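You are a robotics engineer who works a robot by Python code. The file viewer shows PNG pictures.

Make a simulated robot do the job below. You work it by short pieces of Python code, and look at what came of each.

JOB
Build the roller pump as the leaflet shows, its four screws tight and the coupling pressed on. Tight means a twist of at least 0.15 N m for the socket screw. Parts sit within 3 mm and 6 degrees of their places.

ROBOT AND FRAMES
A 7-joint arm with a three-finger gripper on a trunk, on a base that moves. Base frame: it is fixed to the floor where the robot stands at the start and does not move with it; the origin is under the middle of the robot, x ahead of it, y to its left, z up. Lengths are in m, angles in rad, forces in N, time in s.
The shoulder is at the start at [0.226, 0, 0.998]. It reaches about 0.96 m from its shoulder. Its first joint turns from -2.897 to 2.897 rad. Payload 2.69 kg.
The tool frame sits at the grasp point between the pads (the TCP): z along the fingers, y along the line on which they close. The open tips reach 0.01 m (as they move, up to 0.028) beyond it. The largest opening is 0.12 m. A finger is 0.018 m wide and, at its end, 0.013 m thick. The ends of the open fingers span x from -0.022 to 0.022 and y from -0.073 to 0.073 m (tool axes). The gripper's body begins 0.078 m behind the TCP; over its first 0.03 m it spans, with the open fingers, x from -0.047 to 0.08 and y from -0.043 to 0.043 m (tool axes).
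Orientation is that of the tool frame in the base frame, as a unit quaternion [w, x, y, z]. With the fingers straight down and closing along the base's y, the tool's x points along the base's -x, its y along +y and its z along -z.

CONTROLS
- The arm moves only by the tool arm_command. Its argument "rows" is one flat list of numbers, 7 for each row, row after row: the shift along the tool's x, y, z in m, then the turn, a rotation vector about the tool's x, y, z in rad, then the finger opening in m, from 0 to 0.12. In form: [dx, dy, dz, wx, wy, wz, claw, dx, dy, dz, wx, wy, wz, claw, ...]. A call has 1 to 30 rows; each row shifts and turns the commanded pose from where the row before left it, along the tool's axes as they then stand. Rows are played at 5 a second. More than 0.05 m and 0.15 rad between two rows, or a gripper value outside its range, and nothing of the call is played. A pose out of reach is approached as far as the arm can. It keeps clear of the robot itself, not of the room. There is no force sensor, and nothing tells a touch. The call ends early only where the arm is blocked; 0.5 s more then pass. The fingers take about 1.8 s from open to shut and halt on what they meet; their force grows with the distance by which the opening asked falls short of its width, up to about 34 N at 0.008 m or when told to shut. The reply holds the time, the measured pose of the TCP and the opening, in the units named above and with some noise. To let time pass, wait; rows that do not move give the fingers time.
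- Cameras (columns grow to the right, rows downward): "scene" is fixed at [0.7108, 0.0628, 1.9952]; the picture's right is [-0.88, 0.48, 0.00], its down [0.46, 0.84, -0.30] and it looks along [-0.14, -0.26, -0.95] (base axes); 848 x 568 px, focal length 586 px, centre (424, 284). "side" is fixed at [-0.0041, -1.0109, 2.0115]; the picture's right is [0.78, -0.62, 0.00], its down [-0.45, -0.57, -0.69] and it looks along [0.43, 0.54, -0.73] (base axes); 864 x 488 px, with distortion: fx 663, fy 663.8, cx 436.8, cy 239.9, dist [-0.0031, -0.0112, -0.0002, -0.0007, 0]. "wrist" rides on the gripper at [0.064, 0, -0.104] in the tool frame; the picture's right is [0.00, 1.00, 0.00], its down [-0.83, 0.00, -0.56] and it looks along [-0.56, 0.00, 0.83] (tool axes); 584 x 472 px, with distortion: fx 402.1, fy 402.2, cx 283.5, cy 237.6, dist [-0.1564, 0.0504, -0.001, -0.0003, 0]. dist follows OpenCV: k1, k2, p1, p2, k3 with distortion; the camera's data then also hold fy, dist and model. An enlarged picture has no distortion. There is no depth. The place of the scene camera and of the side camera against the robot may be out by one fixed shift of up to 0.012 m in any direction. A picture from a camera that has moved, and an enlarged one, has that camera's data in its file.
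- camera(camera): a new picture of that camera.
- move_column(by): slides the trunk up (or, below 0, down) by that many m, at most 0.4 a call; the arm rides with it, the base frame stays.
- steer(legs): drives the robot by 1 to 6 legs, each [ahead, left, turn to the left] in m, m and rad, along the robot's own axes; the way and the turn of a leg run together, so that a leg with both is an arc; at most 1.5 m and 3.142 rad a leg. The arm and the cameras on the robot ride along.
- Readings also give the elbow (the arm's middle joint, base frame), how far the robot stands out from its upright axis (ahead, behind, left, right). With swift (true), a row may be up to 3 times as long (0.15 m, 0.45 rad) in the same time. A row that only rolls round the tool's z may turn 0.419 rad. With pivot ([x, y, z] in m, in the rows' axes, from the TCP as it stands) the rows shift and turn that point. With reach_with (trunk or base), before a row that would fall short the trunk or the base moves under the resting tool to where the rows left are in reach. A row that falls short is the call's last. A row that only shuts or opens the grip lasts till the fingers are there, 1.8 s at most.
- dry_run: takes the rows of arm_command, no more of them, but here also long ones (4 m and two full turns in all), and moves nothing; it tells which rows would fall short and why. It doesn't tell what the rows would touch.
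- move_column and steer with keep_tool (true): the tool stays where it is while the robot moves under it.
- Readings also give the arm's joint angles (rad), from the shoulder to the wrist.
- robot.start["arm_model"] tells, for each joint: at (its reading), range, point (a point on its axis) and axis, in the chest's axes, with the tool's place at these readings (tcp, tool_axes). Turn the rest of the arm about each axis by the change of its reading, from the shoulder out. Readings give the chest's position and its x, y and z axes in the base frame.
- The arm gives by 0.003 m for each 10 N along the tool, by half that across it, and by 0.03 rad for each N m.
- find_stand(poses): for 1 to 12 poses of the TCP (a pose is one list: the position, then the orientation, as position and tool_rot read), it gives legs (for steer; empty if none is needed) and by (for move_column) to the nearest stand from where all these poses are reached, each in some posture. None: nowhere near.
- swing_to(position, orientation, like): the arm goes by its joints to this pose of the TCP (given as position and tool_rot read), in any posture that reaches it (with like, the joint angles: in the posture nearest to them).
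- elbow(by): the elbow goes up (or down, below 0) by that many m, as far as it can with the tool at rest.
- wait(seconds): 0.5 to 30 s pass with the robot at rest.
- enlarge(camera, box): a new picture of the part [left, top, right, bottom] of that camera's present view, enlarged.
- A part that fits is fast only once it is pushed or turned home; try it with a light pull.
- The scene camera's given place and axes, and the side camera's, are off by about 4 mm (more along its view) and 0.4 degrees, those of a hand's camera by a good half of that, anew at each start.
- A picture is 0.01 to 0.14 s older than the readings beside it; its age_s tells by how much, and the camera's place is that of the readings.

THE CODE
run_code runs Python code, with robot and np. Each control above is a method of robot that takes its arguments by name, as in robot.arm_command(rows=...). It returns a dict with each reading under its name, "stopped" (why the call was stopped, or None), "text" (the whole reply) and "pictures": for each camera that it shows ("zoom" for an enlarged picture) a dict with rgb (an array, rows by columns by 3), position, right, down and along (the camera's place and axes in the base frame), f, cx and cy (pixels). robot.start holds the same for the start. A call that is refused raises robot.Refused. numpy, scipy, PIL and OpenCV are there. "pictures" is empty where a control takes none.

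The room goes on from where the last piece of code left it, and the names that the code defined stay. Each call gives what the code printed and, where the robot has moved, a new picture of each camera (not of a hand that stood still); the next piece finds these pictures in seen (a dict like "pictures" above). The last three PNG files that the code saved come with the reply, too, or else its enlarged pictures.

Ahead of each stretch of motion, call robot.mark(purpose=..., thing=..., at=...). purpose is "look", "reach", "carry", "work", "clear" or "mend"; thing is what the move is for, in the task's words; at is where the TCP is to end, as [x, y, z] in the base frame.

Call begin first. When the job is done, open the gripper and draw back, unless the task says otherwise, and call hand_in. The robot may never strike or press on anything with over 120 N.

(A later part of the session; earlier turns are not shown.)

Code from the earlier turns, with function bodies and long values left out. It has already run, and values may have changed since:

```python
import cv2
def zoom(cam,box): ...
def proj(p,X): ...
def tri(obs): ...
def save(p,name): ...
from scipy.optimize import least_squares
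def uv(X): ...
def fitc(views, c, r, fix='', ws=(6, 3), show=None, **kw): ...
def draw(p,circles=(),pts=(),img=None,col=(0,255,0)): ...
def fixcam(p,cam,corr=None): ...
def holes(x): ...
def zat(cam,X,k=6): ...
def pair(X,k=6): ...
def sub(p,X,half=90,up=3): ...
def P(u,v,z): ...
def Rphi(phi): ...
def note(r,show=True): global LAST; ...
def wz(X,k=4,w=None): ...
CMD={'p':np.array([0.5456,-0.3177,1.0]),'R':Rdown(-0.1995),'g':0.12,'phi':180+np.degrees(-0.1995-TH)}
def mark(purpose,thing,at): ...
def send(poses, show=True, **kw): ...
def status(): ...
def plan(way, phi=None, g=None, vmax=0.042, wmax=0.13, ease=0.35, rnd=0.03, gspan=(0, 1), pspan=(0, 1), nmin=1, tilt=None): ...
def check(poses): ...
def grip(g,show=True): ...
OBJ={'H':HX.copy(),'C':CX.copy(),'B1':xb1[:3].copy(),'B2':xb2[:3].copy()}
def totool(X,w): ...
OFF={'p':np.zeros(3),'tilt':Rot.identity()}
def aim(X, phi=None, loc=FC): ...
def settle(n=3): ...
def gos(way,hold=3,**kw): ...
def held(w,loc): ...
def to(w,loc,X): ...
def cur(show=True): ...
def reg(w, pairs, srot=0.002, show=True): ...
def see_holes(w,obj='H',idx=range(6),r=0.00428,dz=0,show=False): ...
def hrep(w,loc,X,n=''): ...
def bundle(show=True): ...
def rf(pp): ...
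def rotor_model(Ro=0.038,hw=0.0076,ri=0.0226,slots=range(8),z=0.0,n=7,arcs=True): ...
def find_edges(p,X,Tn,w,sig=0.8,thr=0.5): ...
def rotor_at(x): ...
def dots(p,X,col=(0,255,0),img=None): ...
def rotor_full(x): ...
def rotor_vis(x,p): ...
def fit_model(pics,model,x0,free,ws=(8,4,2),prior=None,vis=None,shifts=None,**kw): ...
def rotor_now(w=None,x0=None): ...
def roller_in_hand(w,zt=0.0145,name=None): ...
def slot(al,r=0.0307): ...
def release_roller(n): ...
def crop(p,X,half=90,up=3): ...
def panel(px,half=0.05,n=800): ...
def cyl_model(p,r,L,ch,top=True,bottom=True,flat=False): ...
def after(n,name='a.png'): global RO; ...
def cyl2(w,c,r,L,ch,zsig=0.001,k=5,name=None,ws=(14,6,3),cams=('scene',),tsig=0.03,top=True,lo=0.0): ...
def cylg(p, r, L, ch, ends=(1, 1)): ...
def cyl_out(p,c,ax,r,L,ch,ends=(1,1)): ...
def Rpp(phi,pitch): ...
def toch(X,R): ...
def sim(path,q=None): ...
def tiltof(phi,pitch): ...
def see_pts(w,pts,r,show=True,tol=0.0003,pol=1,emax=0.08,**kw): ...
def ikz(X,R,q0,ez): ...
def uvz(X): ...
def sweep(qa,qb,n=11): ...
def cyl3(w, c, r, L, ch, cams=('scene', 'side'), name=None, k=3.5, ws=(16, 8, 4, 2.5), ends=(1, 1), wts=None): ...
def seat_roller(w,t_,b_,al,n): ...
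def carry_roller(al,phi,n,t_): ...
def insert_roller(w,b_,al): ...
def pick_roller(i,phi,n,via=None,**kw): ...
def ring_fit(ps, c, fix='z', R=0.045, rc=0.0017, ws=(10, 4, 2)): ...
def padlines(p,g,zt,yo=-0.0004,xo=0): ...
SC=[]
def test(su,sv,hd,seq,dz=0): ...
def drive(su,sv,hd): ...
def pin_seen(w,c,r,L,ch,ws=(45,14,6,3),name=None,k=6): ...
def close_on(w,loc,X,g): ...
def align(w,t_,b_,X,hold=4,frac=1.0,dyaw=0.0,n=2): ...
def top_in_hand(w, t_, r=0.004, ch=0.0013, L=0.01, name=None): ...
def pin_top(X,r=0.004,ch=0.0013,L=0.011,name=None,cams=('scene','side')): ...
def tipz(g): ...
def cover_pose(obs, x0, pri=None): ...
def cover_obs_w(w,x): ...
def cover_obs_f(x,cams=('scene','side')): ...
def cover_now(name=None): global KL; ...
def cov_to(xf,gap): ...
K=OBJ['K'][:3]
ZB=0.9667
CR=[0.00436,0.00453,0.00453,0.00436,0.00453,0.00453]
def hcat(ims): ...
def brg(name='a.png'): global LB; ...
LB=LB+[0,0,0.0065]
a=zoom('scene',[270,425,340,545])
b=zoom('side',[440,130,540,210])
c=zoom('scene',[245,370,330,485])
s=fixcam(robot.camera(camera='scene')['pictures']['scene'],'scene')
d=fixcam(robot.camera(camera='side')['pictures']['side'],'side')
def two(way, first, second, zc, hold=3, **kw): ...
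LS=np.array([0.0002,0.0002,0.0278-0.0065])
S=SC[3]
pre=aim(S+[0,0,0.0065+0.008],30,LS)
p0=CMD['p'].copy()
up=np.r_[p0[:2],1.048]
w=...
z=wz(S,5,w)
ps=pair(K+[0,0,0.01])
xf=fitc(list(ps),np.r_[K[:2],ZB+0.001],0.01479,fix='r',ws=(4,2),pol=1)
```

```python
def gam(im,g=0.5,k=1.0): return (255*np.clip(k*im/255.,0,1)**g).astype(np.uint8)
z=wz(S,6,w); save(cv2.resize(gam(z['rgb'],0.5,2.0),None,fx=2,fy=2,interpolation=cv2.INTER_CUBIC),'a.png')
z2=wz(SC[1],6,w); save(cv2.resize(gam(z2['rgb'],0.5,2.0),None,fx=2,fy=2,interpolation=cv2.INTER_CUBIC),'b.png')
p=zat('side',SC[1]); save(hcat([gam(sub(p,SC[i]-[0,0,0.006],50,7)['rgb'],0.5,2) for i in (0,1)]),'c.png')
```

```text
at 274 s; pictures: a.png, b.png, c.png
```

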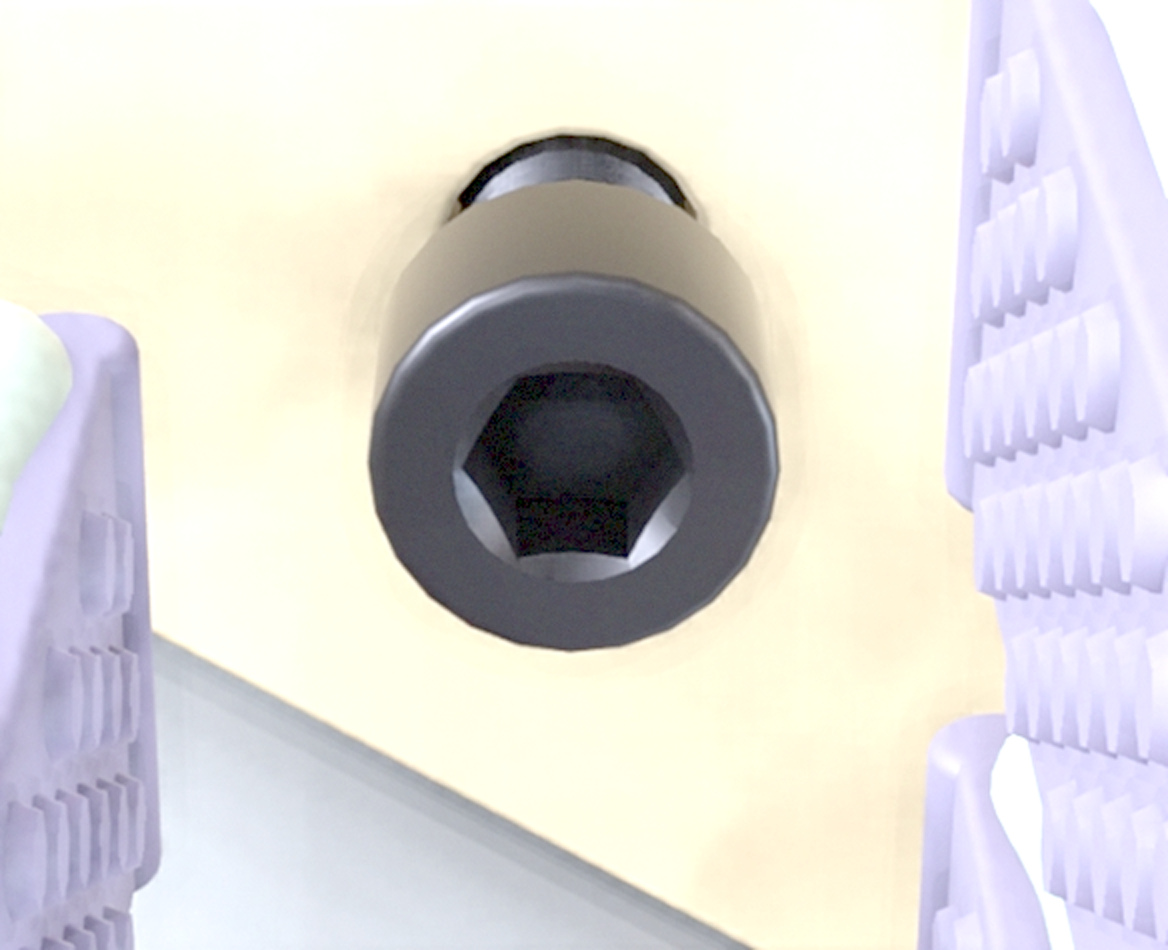

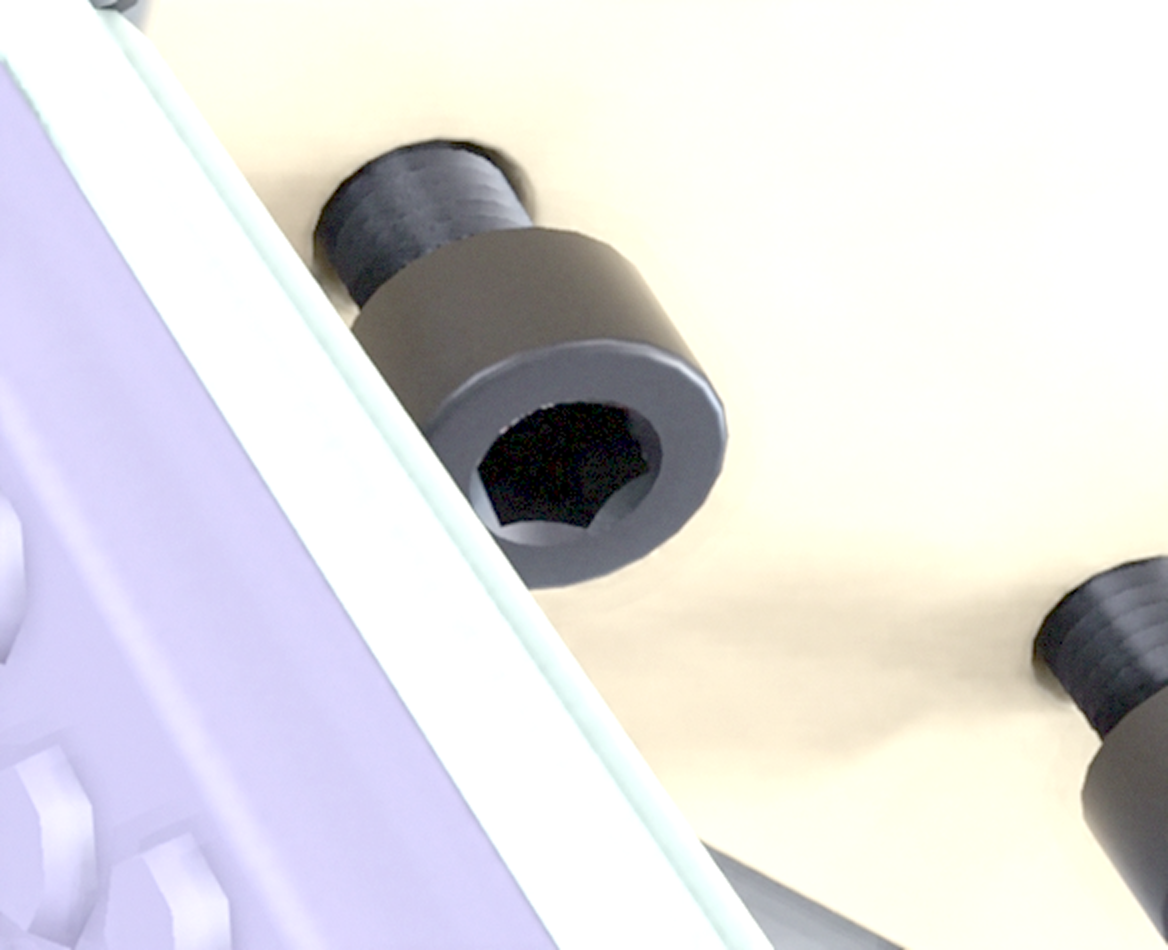

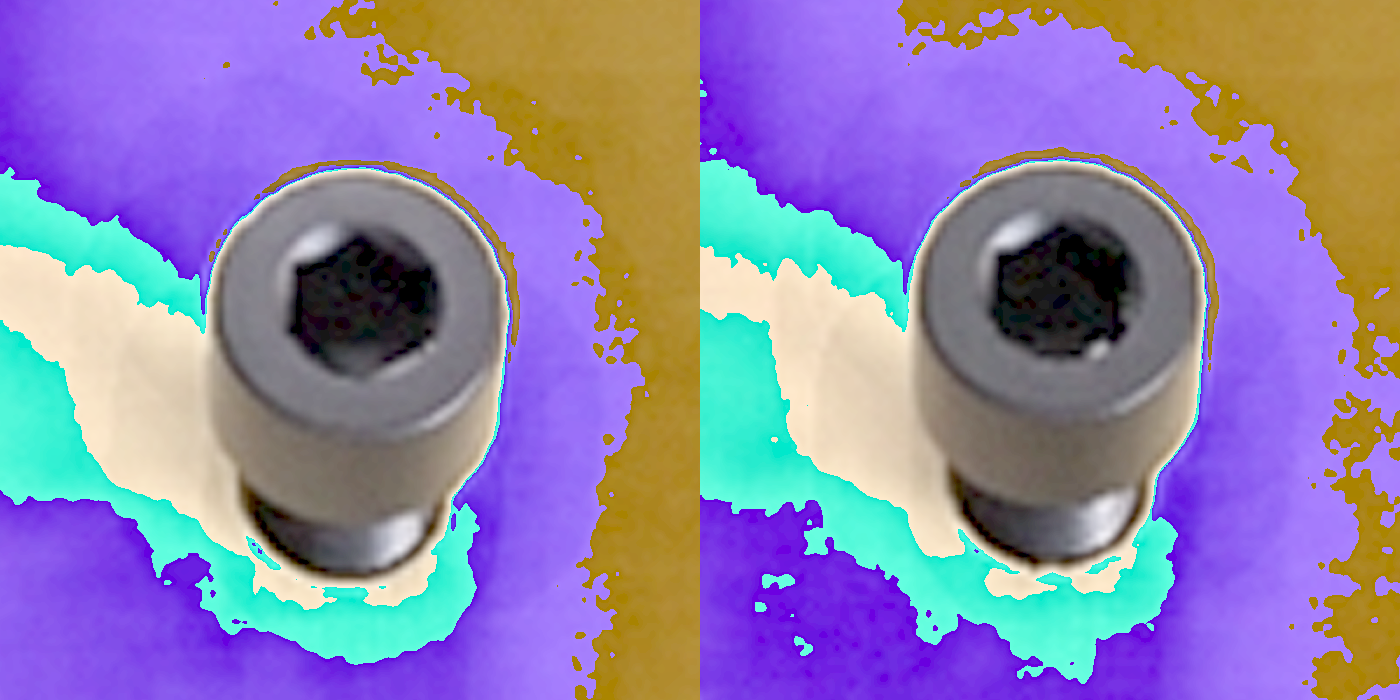

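```python
def gam(im,g=0.5,k=1.0): return (255*np.clip(k*im.astype(np.float32)/255.,0,1)**g).astype(np.uint8)
def head(w,c,zsig=0.002,name=None,ws=(22,8,3),show=True,r=0.0065):
    z=wz(c-[0,0,0.003],6,w); m=cyl_model(z,r,0.008,0.0003); x=np.array(c,float)
    for w_ in ws:
        e,n,ok=find_edges(z,*m(np.r_[x,0,0]),w_,sig=1.2,thr=0.25)
        s=least_squares(lambda y:np.r_[np.sum((proj(z,m(np.r_[y,0,0])[0])-e)*n,1)[ok],(y[2]-c[2])/zsig],x,loss='cauchy',f_scale=0.8,x_scale=1e-3); x=s.x
    head.err=float(np.median(np.abs(s.fun))); head.n=int((np.abs(s.fun)<1).sum()); head.z=z
    if show: print('head in tool',np.round(1000*totool(x,w),2),'uvz',np.round(np.r_[uv(x),x[2]],4),'med',round(head.err,2),'n',head.n)
    head.im=dots(z,m(np.r_[x,0,0])[0],img=gam(z['rgb'],0.6,1.5))
    if name: save(head.im,name)
    return x
X=head(w,S,zsig=0.0003); im0=head.im
w=gos([to(w,LS,X)],hold=2,g=0.021,vmax=0.008)
X=head(w,X,zsig=0.0003); save(hcat([im0,head.im]),'a.png')
```

```text
head in tool [ 1.38  0.55 34.06] uvz [ 0.5187 -0.3699  0.9075] med 0.45 n 73
cam-cmd uvz mm [-2.12 -0.21 -1.55] rot mrad [0.2 1.9 5.3] pt uvz [ 0.5184 -0.3699  0.9295]
head in tool [-0.58  0.18 22.93] uvz [ 0.5179 -0.3704  0.9066] med 0.56 n 72
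at 275 s; pictures: scene, wrist, side, a.png
```

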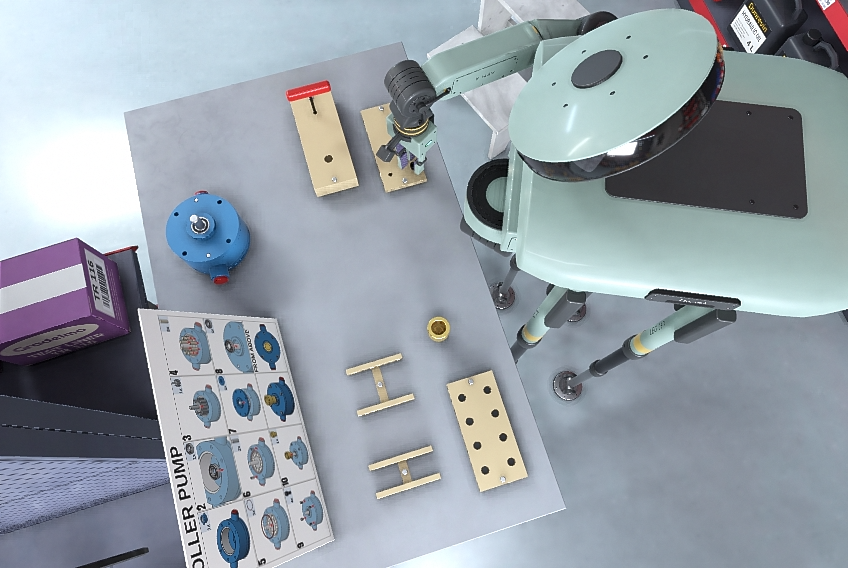

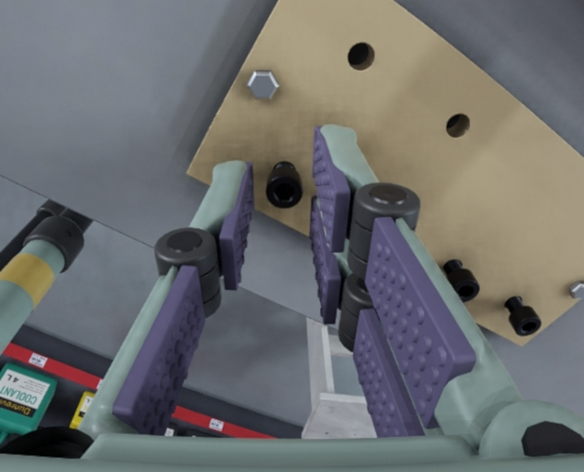

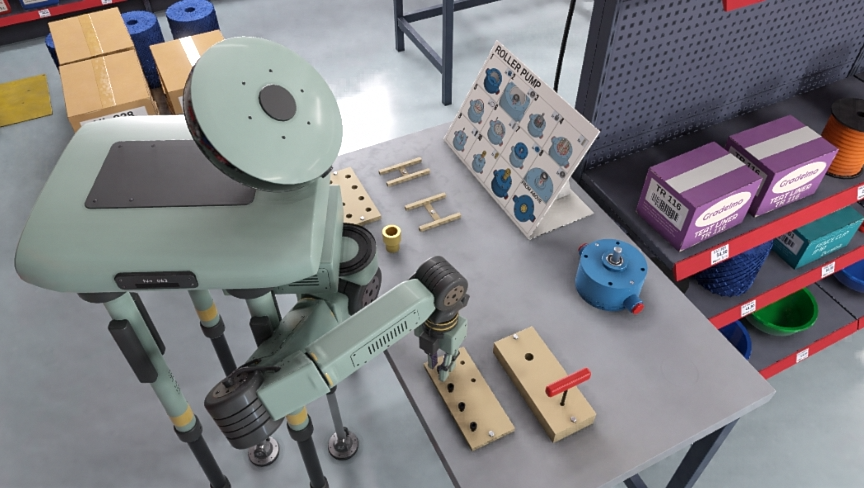

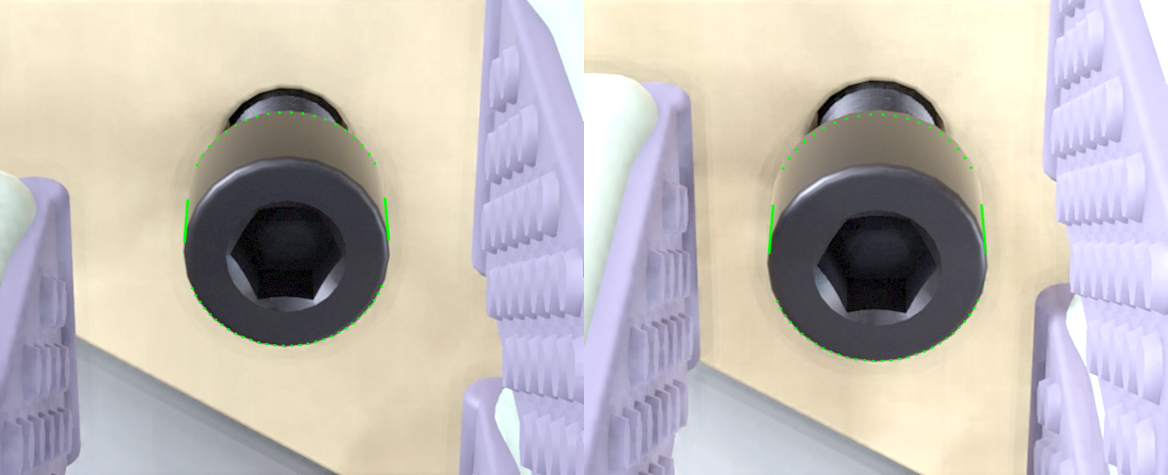

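```python
RH=[]
for v_ in (-0.3703,-0.4152):
    X0=P(0.563,v_,0.891); ps=pair(X0); x_=fitc(list(ps),X0,0.0043,fix='zr',ws=(8,4),pol=1); x_=fitc(list(ps),x_[:3],0.0043,ws=(2,2),pol=1); print(np.round(np.r_[uv(x_[:3]),x_[2:]],4),fitc.err,[len(e) for e in fitc.E]); RH.append(x_)
save(hcat([draw(sub(p,(RH[0][:3]+RH[1][:3])/2,150,2),RH) for p in ps]),'a.png')
```

```text
[ 0.5688 -0.3709  0.8906  0.0046] 0.056628910000938296 [90, 90]
[ 0.5676 -0.4151  0.8895  0.0042] 0.14431755680326336 [29, 89]
at 275 s; pictures: a.png
```

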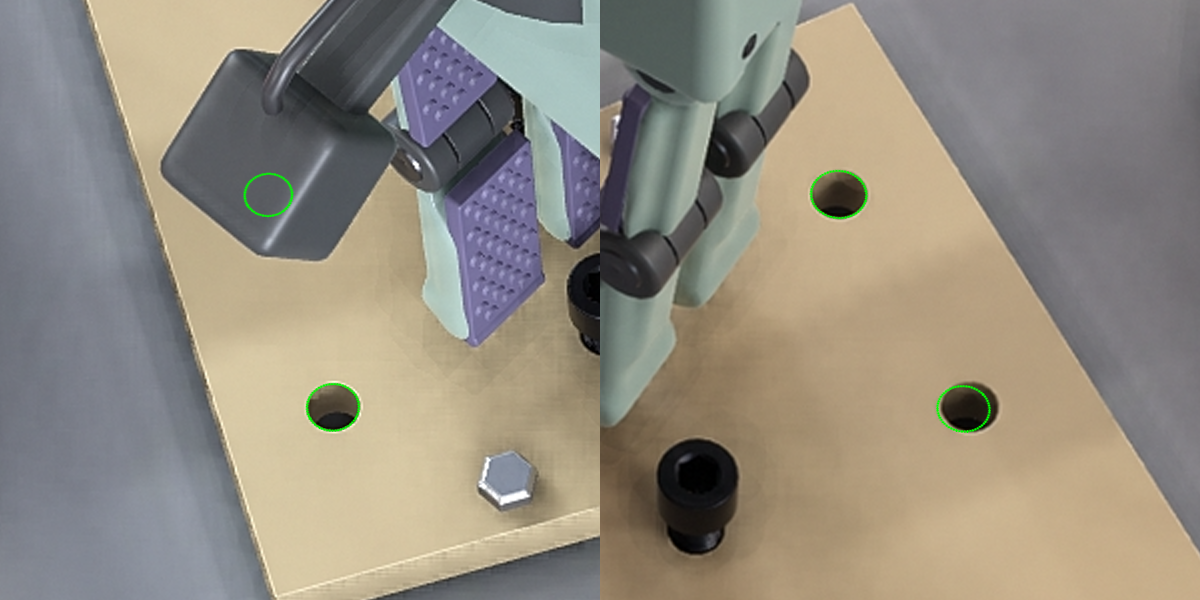

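```python
X0=P(0.5686,-0.4159,RH[0][2]); p=zat('side',X0); x_=fitc([p],X0,0.0046,fix='z',ws=(4,2),pol=1); print(np.round(np.r_[uv(x_[:3]),x_[2:]],4),fitc.err); RH[1]=x_
print('spacing',np.linalg.norm(RH[0][:3]-RH[1][:3]))
def lookr(show=True):
    w=cur(False); o=see_pts(w,[h[:3] for h in RH],0.00455,show=False); return reg(w,o,show=show) if o else w
w=lookr(); X=head(w,S,zsig=0.0001,name='a.png'); X2=head(w,S,zsig=0.01)
ps=pair(S); p=sub(ps[0],S,60,4); m=cyl_model(p,0.0065,0.008,0.0003); x=np.array(S)
for w_ in (8,4):
    e,n,ok=find_edges(p,*m(np.r_[x,0,0]),w_,sig=2,thr=0.25); x[:2]=least_squares(lambda y:np.sum((proj(p,m(np.r_[y,S[2],0,0])[0])-e)*n,1)[ok],x[:2],loss='cauchy',f_scale=1,x_scale=1e-3).x
print('scene',np.round(uv(x),4)); save(dots(p,m(np.r_[x,0,0])[0]),'b.png')
```

```text
[ 0.5684 -0.4158  0.8906  0.0046] 0.009239292648797852
spacing 0.04484561529501744
reg n 2 dt uvz [ 0.05 -0.63 -1.02] dw [0.1 0.  1.1] res mm 0.007 off [-2.07 -0.84 -2.57] tilt [0.3 2.  6.4]
head in tool [-0.12  0.21 22.13] uvz [ 0.5184 -0.3708  0.9064] med 0.85 n 53
head in tool [-0.16  0.21 22.19] uvz [ 0.5184 -0.3708  0.9063] med 0.74 n 55
scene [ 0.5185 -0.3704]
at 275 s; pictures: a.png, b.png
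```

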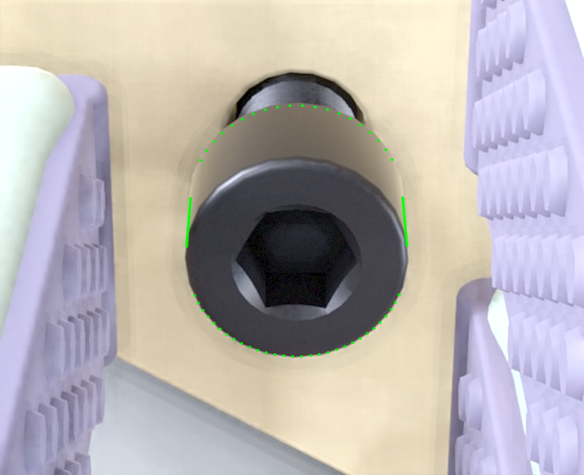

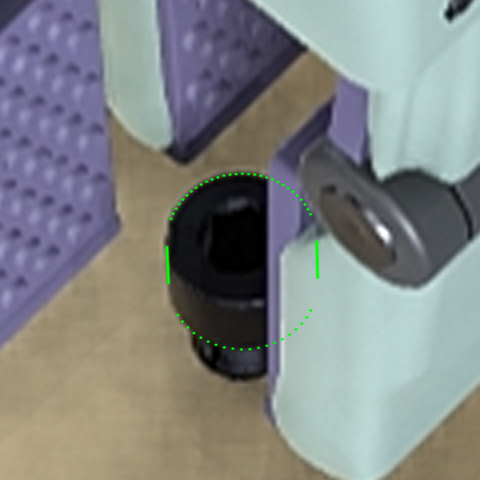

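```python
print([j['range'] for j in robot.start['arm_model']['joints']] if 'joints' in robot.start['arm_model'] else robot.start['arm_model'])
grip(0.003,False); settle(2); print('grip',LAST['grip_width'])
HK=holes(OBJ['K']); mark('carry','screw 1',aim(HK[1]+[0,0,0.016],170,LS))
w=gos([CMD['p']+[0,0,0.018]],hold=1,vmax=0.005)
X=head(w,held(w,[0,0.0002,0.0218]),zsig=0.001); z=wz(X-[0,0,0.012],5,w)
save(hcat([head.im,gam(z['rgb'],0.6,1.5)]),'a.png')
save(hcat([gam(sub(p,X-[0,0,0.012],70,4)['rgb'],0.7,1.3) for p in pair(X)]),'b.png')
```

```text
{'at': [0.56409, 1.8209, -0.91298, 2.26352, -0.93288, 1.87274, -1.25576], 'range': [[-2.86234, 2.86234], [-1.15192, 2.16421], [-2.56563, 2.56563], [0.03491, 2.56563], [-2.86234, 2.86234], [-2.00713, 2.00713], [-3.00197, 3.00197]], 'point': [[0.1, 0.0, 0.1], [0.1, 0.0, 0.0], [0.1884, -0.0559, 0.0267], [0.4052, -0.16, 0.11], [0.4, -0.0526, 0.1644], [0.3276, 0.1696, 0.2373], [0.3276, 0.1696, 0.1673]], 'axis': [[0.0, 0.0, -1.0], [-0.5346, -0.8451, 0.0], [0.8188, -0.518, 0.2476], [-0.4925, -0.412, 0.7666], [-0.2958, 0.9077, 0.2978], [-0.9508, -0.3097, -0.0003], [0.0002, 0.0005, -1.0]], 'slides': [False, False, False, False, False, False, False], 'tcp': [0.3276, 0.1697, 0.0019], 'tool_axes': [[-1.0, 0.0002, -0.0002], [0.0002, 1.0, 0.0005], [0.0002, 0.0005, -1.0]]}
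grip 0.0109
cam-cmd uvz mm [-2.14  0.61 -1.5 ] rot mrad [-0.3  2.6  6.1] pt uvz [ 0.5184 -0.3691  0.9476]
head in tool [ 1.48  0.94 19.55] uvz [ 0.5201 -0.3692  0.928 ] med 0.88 n 58
at 278 s; pictures: scene, wrist, side, a.png, b.png
```

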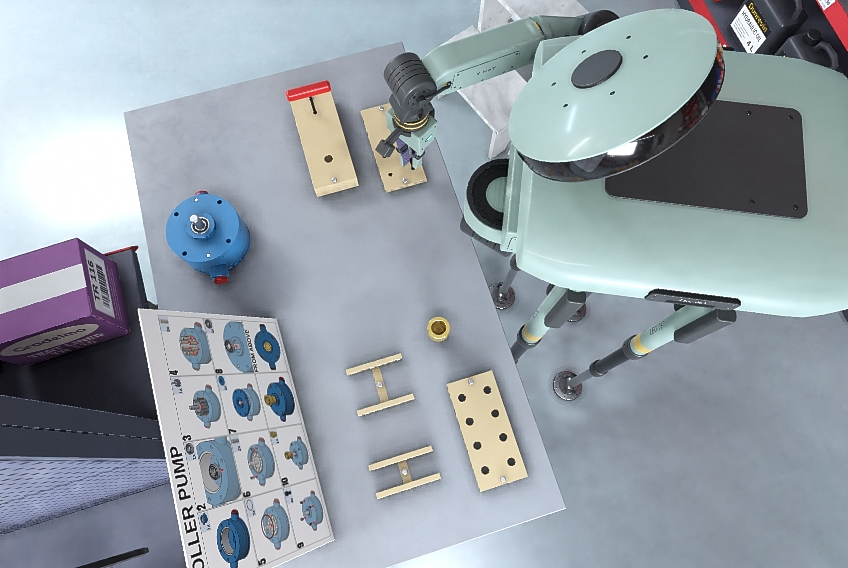

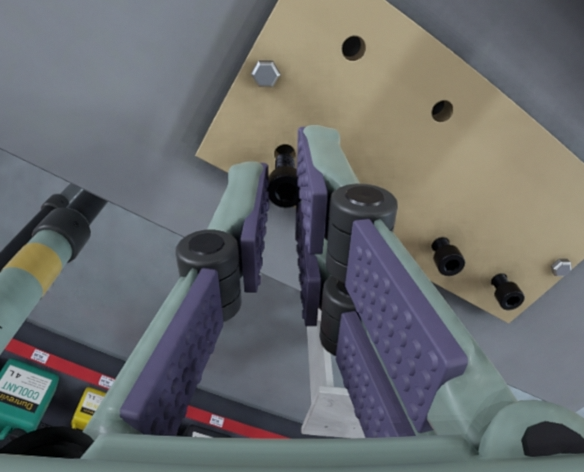

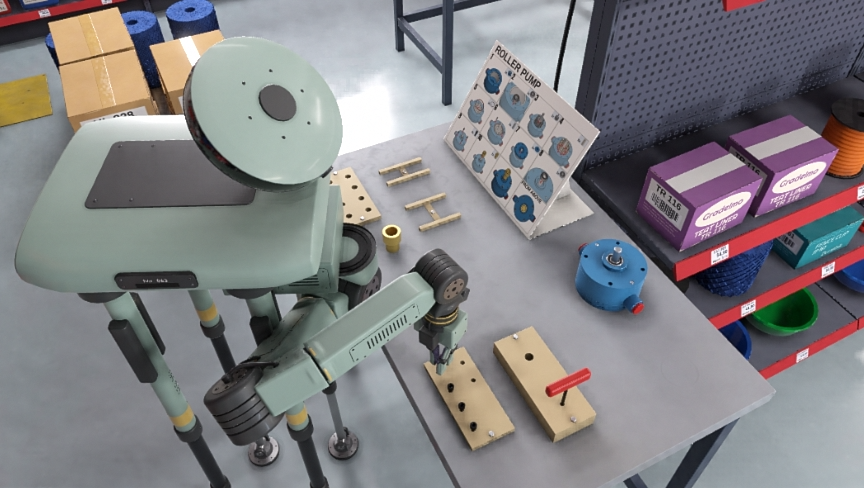

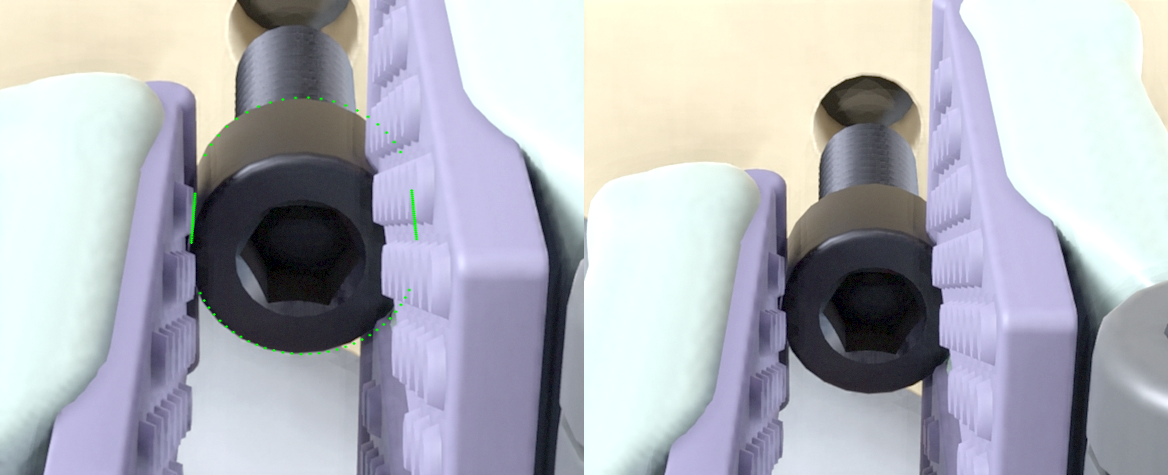

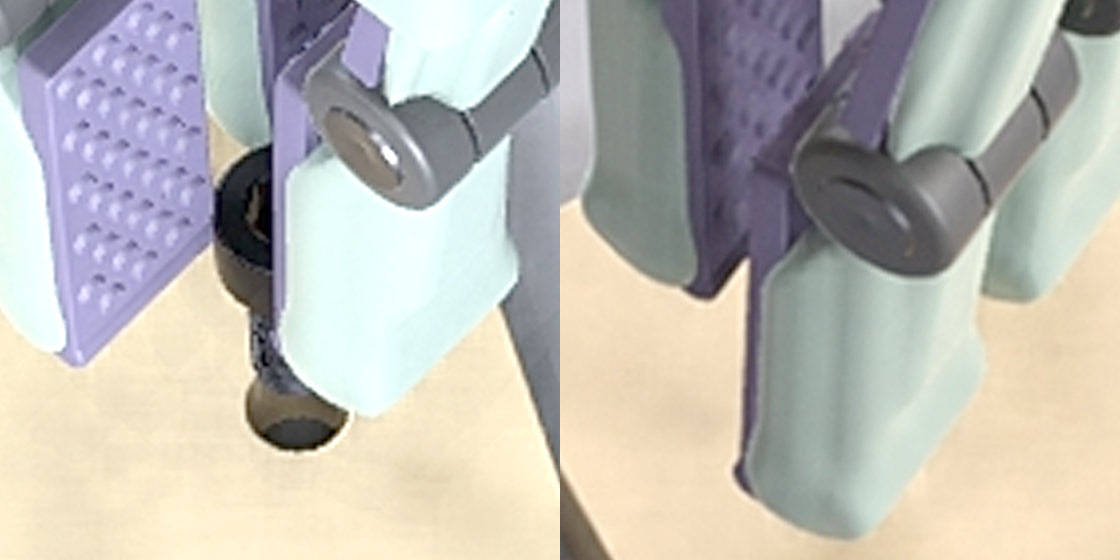

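```python
SL=0.028; SCH=0.001; SR=0.00395
def screw_pts(p,c,ax,L=None):
    L=L or SL; d=p['position']-c; d-=ax*(d@ax); D=np.linalg.norm(d); e1=d/D; e2=np.cross(ax,e1); X=[];Tn=[];kind=[]
    def arc(cc,r_,ts,k):
        for t in ts: X.append(cc+r_*(np.cos(t)*e1+np.sin(t)*e2)); Tn.append(-np.sin(t)*e1+np.cos(t)*e2); kind.append(k)
    arc(c-ax*0.0003,0.00646,np.pi+np.linspace(-1.2,1.2,30),0); arc(c-ax*0.0077,0.00646,np.linspace(-1.1,1.1,20),1)
    a=np.arccos(SR/D); el=((p['position']-c)@ax)/D; s0=0.008+0.0055*el
    for sg in (1,-1):
        for s in np.linspace(min(s0,L-SCH-0.003),L-SCH-0.0003,14): X.append(c-ax*s+SR*(np.cos(a)*e1+sg*np.sin(a)*e2)); Tn.append(ax); kind.append(2)
    arc(c-ax*(L-SCH),SR,np.linspace(-1.2,1.2,24),3)
    return np.array(X),np.array(Tn),np.array(kind)
def screw_in(w,z0=0.0218,name=None,show=True,tip=True):
    # pose of the held screw in the tool: top xyz, slopes
    z=wz(held(w,[0,0,z0+0.009]),6,w); z=dict(z); z['rgb']=gam(z['rgb'],0.7,1.2); x=np.array([0.0002,0.0003,z0,0,0])
    def m(x):
        a=np.array([x[3],x[4],1.]); a/=np.linalg.norm(a); return screw_pts(z,held(w,x[:3]),-w['Rt']@a)
    for w_ in (16,7,3):
        X,Tn,kd=m(x); e,n,ok=find_edges(z,X,Tn,w_,sig=1.3,thr=0.25); ty=(X-w['pt'])@w['Rt'][:,1]
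        ok&=((ty>-0.0048)&(ty<0.0034))|(kd>=2)
        if not tip: ok&=kd<2
        s=least_squares(lambda y:np.r_[np.sum((proj(z,m(y)[0])-e)*n,1)[ok],(y[0]-0.0002)/0.00005,y[3:]/0.02],x,loss='cauchy',f_scale=0.8,x_scale=1e-3); x=s.x
    a=np.array([x[3],x[4],1.]); a/=np.linalg.norm(a); t_=x[:3]; b_=t_+SL*a
    if show: print('screw top',np.round(1000*t_,2),'tip',np.round(1000*b_,2),'med',round(float(np.median(np.abs(s.fun))),2),'n',int((np.abs(s.fun)<1).sum()))
    screw_in.im=dots(z,m(x)[0][ok])
    if name: save(screw_in.im,name)
    return t_,b_
t_,b_=screw_in(w,name='a.png')
OFF['p']=np.array([-0.001,0,-0.001]); pre=aim(HK[1]+[0,0,0.005],170,b_); p0=CMD['p'].copy()
way=[p0+[0,0,0.04],np.r_[(0.7*p0+0.3*pre)[:2],pre[2]+0.015],pre+[0,0,0.015],pre]
poses,_=plan(way,phi=170,rnd=[0.02,0.06,0.014],vmax=0.036,pspan=(0.08,0.95)); print(check(poses),len(poses))
for ph in (178,184,-130,-140,-150):
    pp,_=plan(way,phi=170,rnd=[0.02,0.06,0.014],vmax=0.036); pp=pp[::3]+[pp[-1]]+[(pre,Rphi(a),0.003) for a in np.linspace(170,ph,5)]; print(ph,check(pp))
```

```text
screw top [ 1.49  0.77 19.74] tip [ 0.73  0.49 47.73] med 0.11 n 79
every row is in reach 25
178 every row is in reach
184 every row is in reach
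-130 every row is in reach
-140 every row is in reach
-150 every row is in reach
at 278 s; pictures: scene, wrist, side, a.png
```

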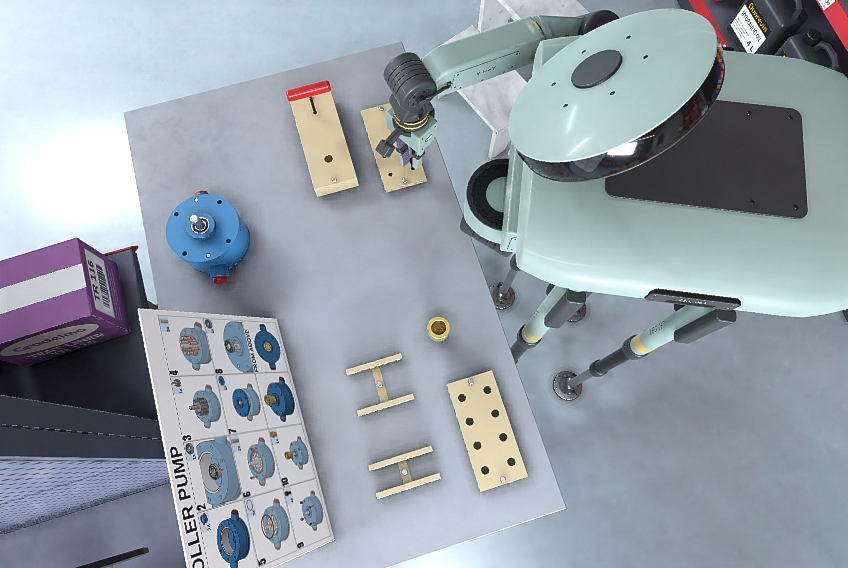

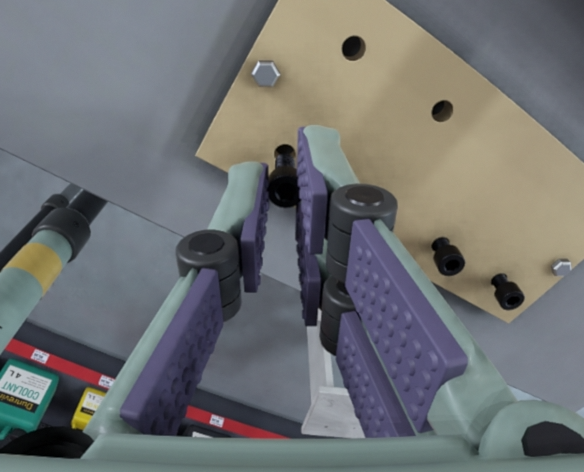

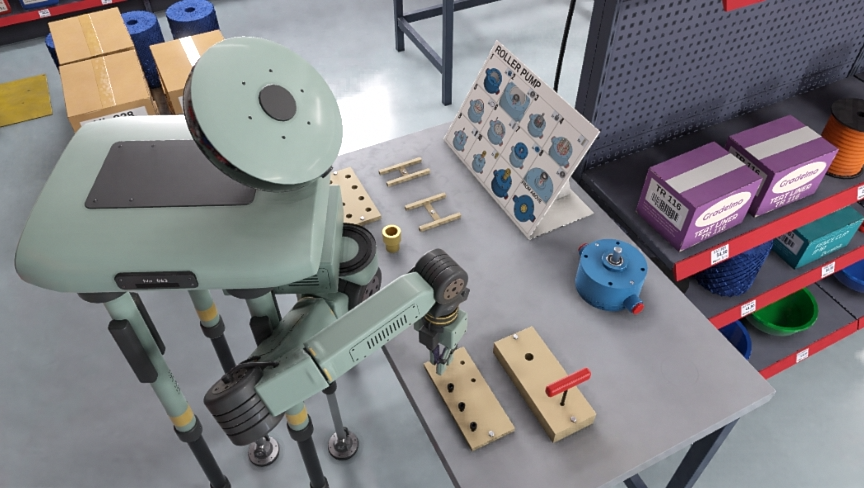

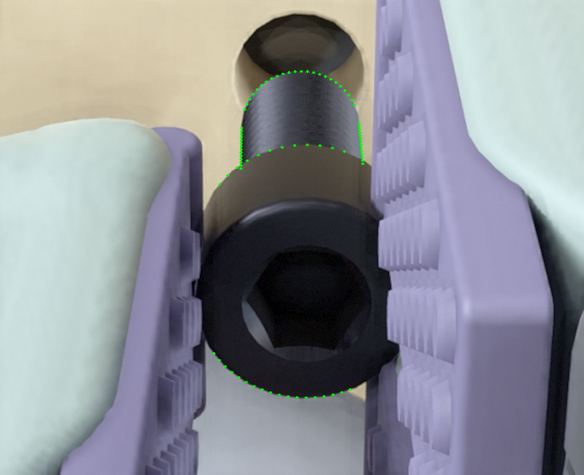

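```python
SH=dict(rh=0.0065,hh=0.008,sr=0.004,le=0.027)
def screw_pts(p,c,ax,sh=None):
    sh=sh or SH; d=p['position']-c; d-=ax*(d@ax); D=np.linalg.norm(d); e1=d/D; e2=np.cross(ax,e1); X=[];Tn=[];kind=[]
    def arc(cc,r_,ts,k):
        for t in ts: X.append(cc+r_*(np.cos(t)*e1+np.sin(t)*e2)); Tn.append(-np.sin(t)*e1+np.cos(t)*e2); kind.append(k)
    arc(c-ax*0.0003,sh['rh'],np.pi+np.linspace(-1.2,1.2,30),0); arc(c-ax*sh['hh'],sh['rh'],np.linspace(-1.1,1.1,20),1)
    a=np.arccos(sh['sr']/D); el=((p['position']-c)@ax)/D; s0=0.008+0.0058*el
    for sg in (1,-1):
        for s in np.linspace(min(s0,0.023),0.0262,14): X.append(c-ax*s+sh['sr']*(np.cos(a)*e1+sg*np.sin(a)*e2)); Tn.append(ax); kind.append(2)
    arc(c-ax*sh['le'],sh['sr'],np.linspace(-1.2,1.2,24),3)
    return np.array(X),np.array(Tn),np.array(kind)
def rob(r,s=0.8): return np.sign(r)*s*np.sqrt(np.log1p((r/s)**2))
def screw_in(w,z0=0.0218,name=None,show=True,tip=True,shape=False,x0=0.0001):
    z=wz(held(w,[0,0,z0+0.009]),6,w); z=dict(z); z['rgb']=gam(z['rgb'],0.7,1.2); x=np.array([x0,0.0005,z0,0,0]+(list(SH.values()) if shape else []))
    def m(x):
        a=np.array([x[3],x[4],1.]); a/=np.linalg.norm(a); return screw_pts(z,held(w,x[:3]),-w['Rt']@a,dict(zip(SH,x[5:])) if shape else None)
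    for w_ in (16,7,3):
        X,Tn,kd=m(x); e,n,ok=find_edges(z,X,Tn,w_,sig=1.3,thr=0.25); ty=(X-w['pt'])@w['Rt'][:,1]
        ok&=((ty>-0.0048)&(ty<0.0034))|(kd>=2)
        if not tip: ok&=kd<2
        s=least_squares(lambda y:np.r_[rob(np.sum((proj(z,m(y)[0])-e)*n,1)[ok]),(y[0]-x0)/0.00002,y[3]/(0.0002 if shape else 0.02),y[4]/0.02,(y[5]-0.00648)/0.00001 if shape else 0],x,x_scale=1e-3); x=s.x
    a=np.array([x[3],x[4],1.]); a/=np.linalg.norm(a); t_=x[:3]; b_=t_+SL*a
    if show: print('screw top',np.round(1000*t_,2),'tip',np.round(1000*b_,2),'med',round(float(np.median(np.abs(s.fun))),2),'n',int((np.abs(s.fun)<1).sum()),np.round(1000*x[5:],2))
    screw_in.im=dots(z,m(x)[0][ok]); screw_in.x=x
    if name: save(screw_in.im,name)
    return t_,b_
t_,b_=screw_in(w); t_,b_=screw_in(w,name='a.png',shape=True)
```

```text
screw top [ 0.11  0.72 22.25] tip [-0.27  0.51 50.24] med 0.25 n 85 []
screw top [ 0.1   0.78 22.09] tip [ 0.1   0.49 50.08] med 0.07 n 85 [ 6.48  8.22  4.   26.27]
at 278 s; pictures: a.png
```

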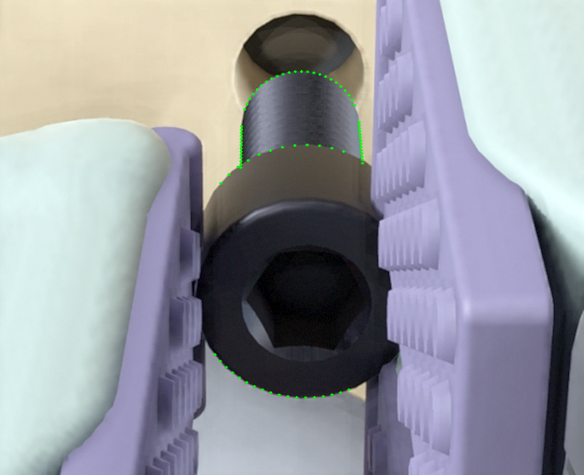

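```python
SH=dict(rh=0.00648,hh=0.0082,sr=0.004,le=0.0264); t_,b_=screw_in(w)
PH0=175
OFF['p']=np.array([-0.001,0,-0.001]); pre=aim(HK[1]+[0,0,0.005],PH0,b_); p0=CMD['p'].copy()
way=[p0+[0,0,0.04],np.r_[(0.7*p0+0.3*pre)[:2],pre[2]+0.015],pre+[0,0,0.015],pre]
w=gos(way,phi=PH0,rnd=[0.02,0.06,0.014],vmax=0.036,pspan=(0.08,0.95),hold=4)
def lookk(show=True,idx=range(6)):
    w=cur(False); o=see_holes(w,'K',r=CR,idx=idx)
    if len(o)<1: print('no holes'); return w
    return reg(w,o,show=show)
w=lookk(); t_,b_=screw_in(w,name='a.png'); hrep(w,b_,HK[1],'tip'); hrep(w,t_,HK[1],'top'); status()
save(hcat([gam(sub(p,HK[1]+[0,0,0.012],70,4)['rgb'],0.7,1.3) for p in pair(HK[1])]),'b.png')
```

```text
screw top [ 0.1   0.76 22.11] tip [ 0.03  0.49 50.11] med 0.11 n 85 []
cam-cmd uvz mm [-0.92  0.95 -0.67] rot mrad [ 3.4 -2.2  3.4] pt uvz [ 0.9096 -0.3793  1.0127]
reg n 3 dt uvz [ 0.03  0.06 -1.3 ] dw [-0.9  1.2  0.8] res mm 0.009 off [-0.89  1.   -1.98] tilt [ 2.5 -1.1  4.2]
screw top [ 0.1   0.79 22.12] tip [ 0.01  0.51 50.11] med 0.47 n 63 []
tip held - target uvz mm [0.16 1.34 4.02]
top held - target uvz mm [ 0.07  1.56 32.02]
t 284.5 uvz [ 0.9099 -0.3786  1.0124] err uvz mm [-0.6  1.7 -1. ] rot mrad [ 1.9  2.1 -0.9] g 0.0109 elbow [ 0.586 -0.465  1.114] q [0.714, 1.861, -1.243, 1.415, -1.314, 1.927, -2.693] trunk 0.037 None
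at 285 s; pictures: scene, wrist, side, a.png, b.png
```

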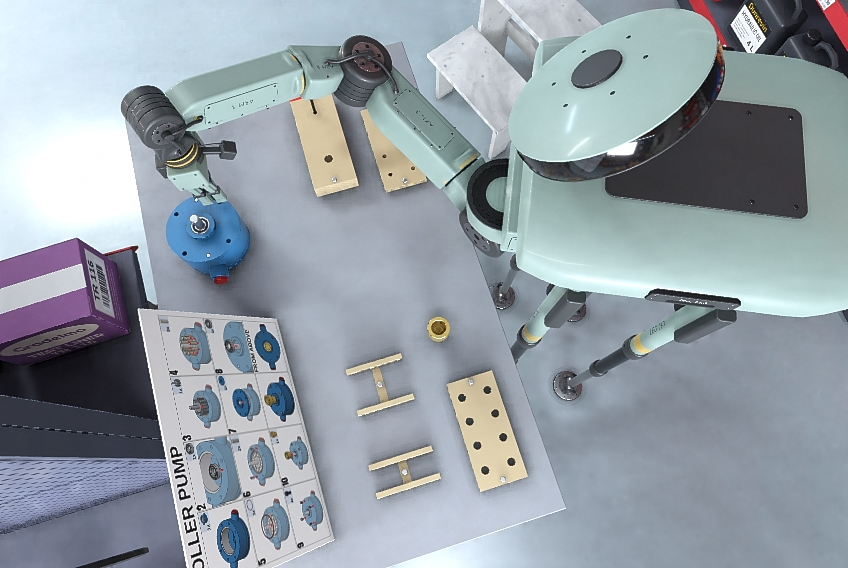

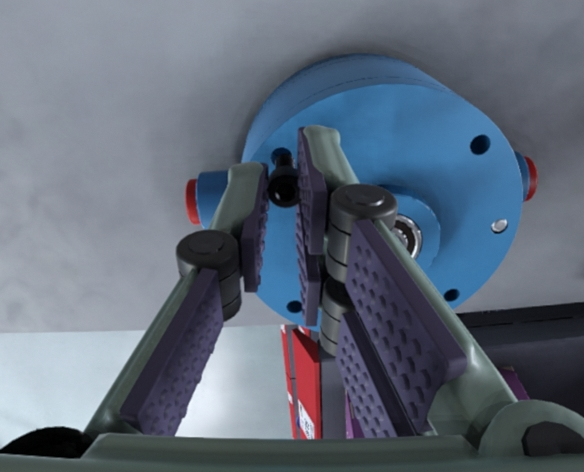

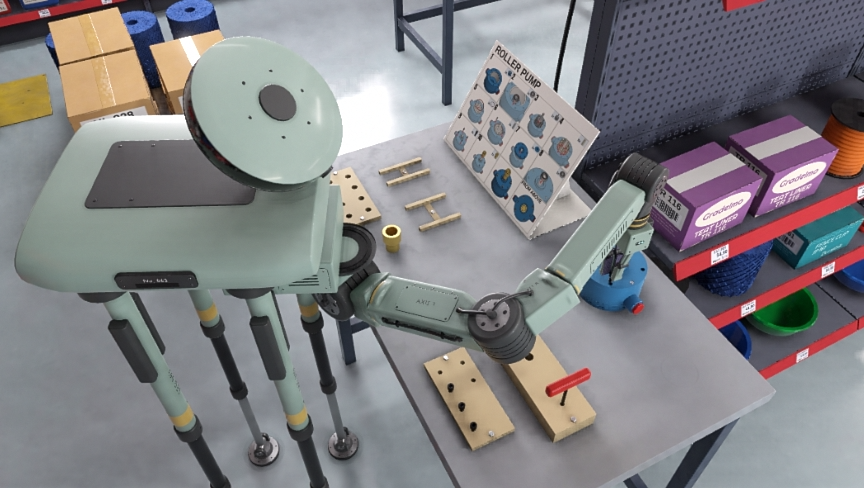

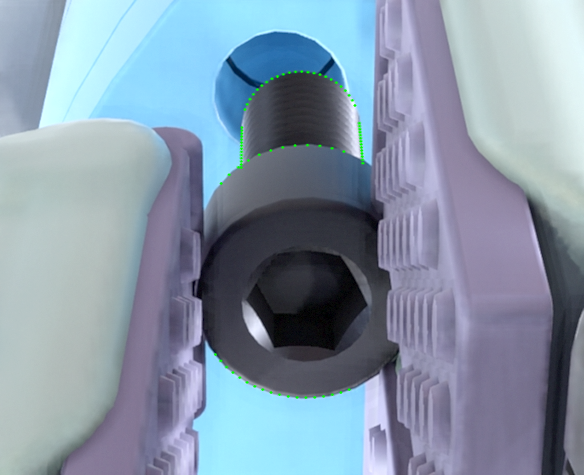

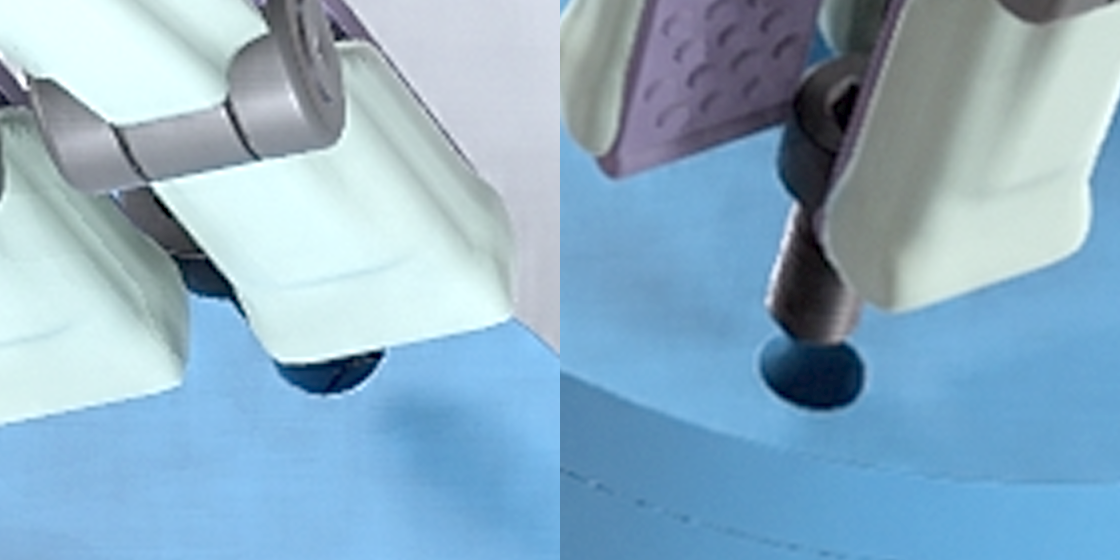

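```python
def srep(i,name=None,tip=False):
    global t_,b_
    w=lookk(False); t2,b2=screw_in(w,z0=t_[2],tip=tip,show=False,name=name)
    if tip: t_,b_=t2,b2
    else: b_=b_+t2-t_; t_=t2
    T=held(w,t_)-HK[i]; B=held(w,b_)-HK[i]
    print('top',np.round(1000*np.r_[uv(T),T[2]],2),'tip',np.round(1000*np.r_[uv(B),B[2]],2),'in hand',np.round(1000*t_,2),'off',np.round(1000*np.r_[uv(OFF['p']),OFF['p'][2]],2),'g',LAST['grip_width'])
    return w
t=to(w,b_,HK[1]); gos([t+[0,0,0.002],t+[0,0,0.0003]],hold=2,vmax=0.003,rnd=0.001); w=srep(1,'a.png',True)
B=held(w,b_)-HK[1]
if np.linalg.norm(B[:2])<0.0008:
    t=to(w,b_,HK[1]); gos([t-[0,0,0.002],t-[0,0,0.012]],hold=3,vmax=0.003,rnd=0.001); w=srep(1,'a.png')
status()
```

```text
cam-cmd uvz mm [-0.84  0.18 -0.81] rot mrad [ 2.9 -1.5  3.1] pt uvz [ 0.9095 -0.3814  1.0089]
top [-0.61 -0.74 28.15] tip [-0.49 -0.84  0.15] in hand [ 0.1   0.76 22.12] off [-1.42  0.07 -2.12] g 0.0109
t 285.4 uvz [ 0.9091 -0.3814  1.0094] err uvz mm [-1.3  0.2 -0.3] rot mrad [ 1.9  2.1 -0.9] g 0.0109 elbow [ 0.583 -0.466  1.11 ] q [0.719, 1.855, -1.246, 1.422, -1.318, 1.923, -2.697] trunk 0.037 None
at 285 s; pictures: scene, wrist, side, a.png
```

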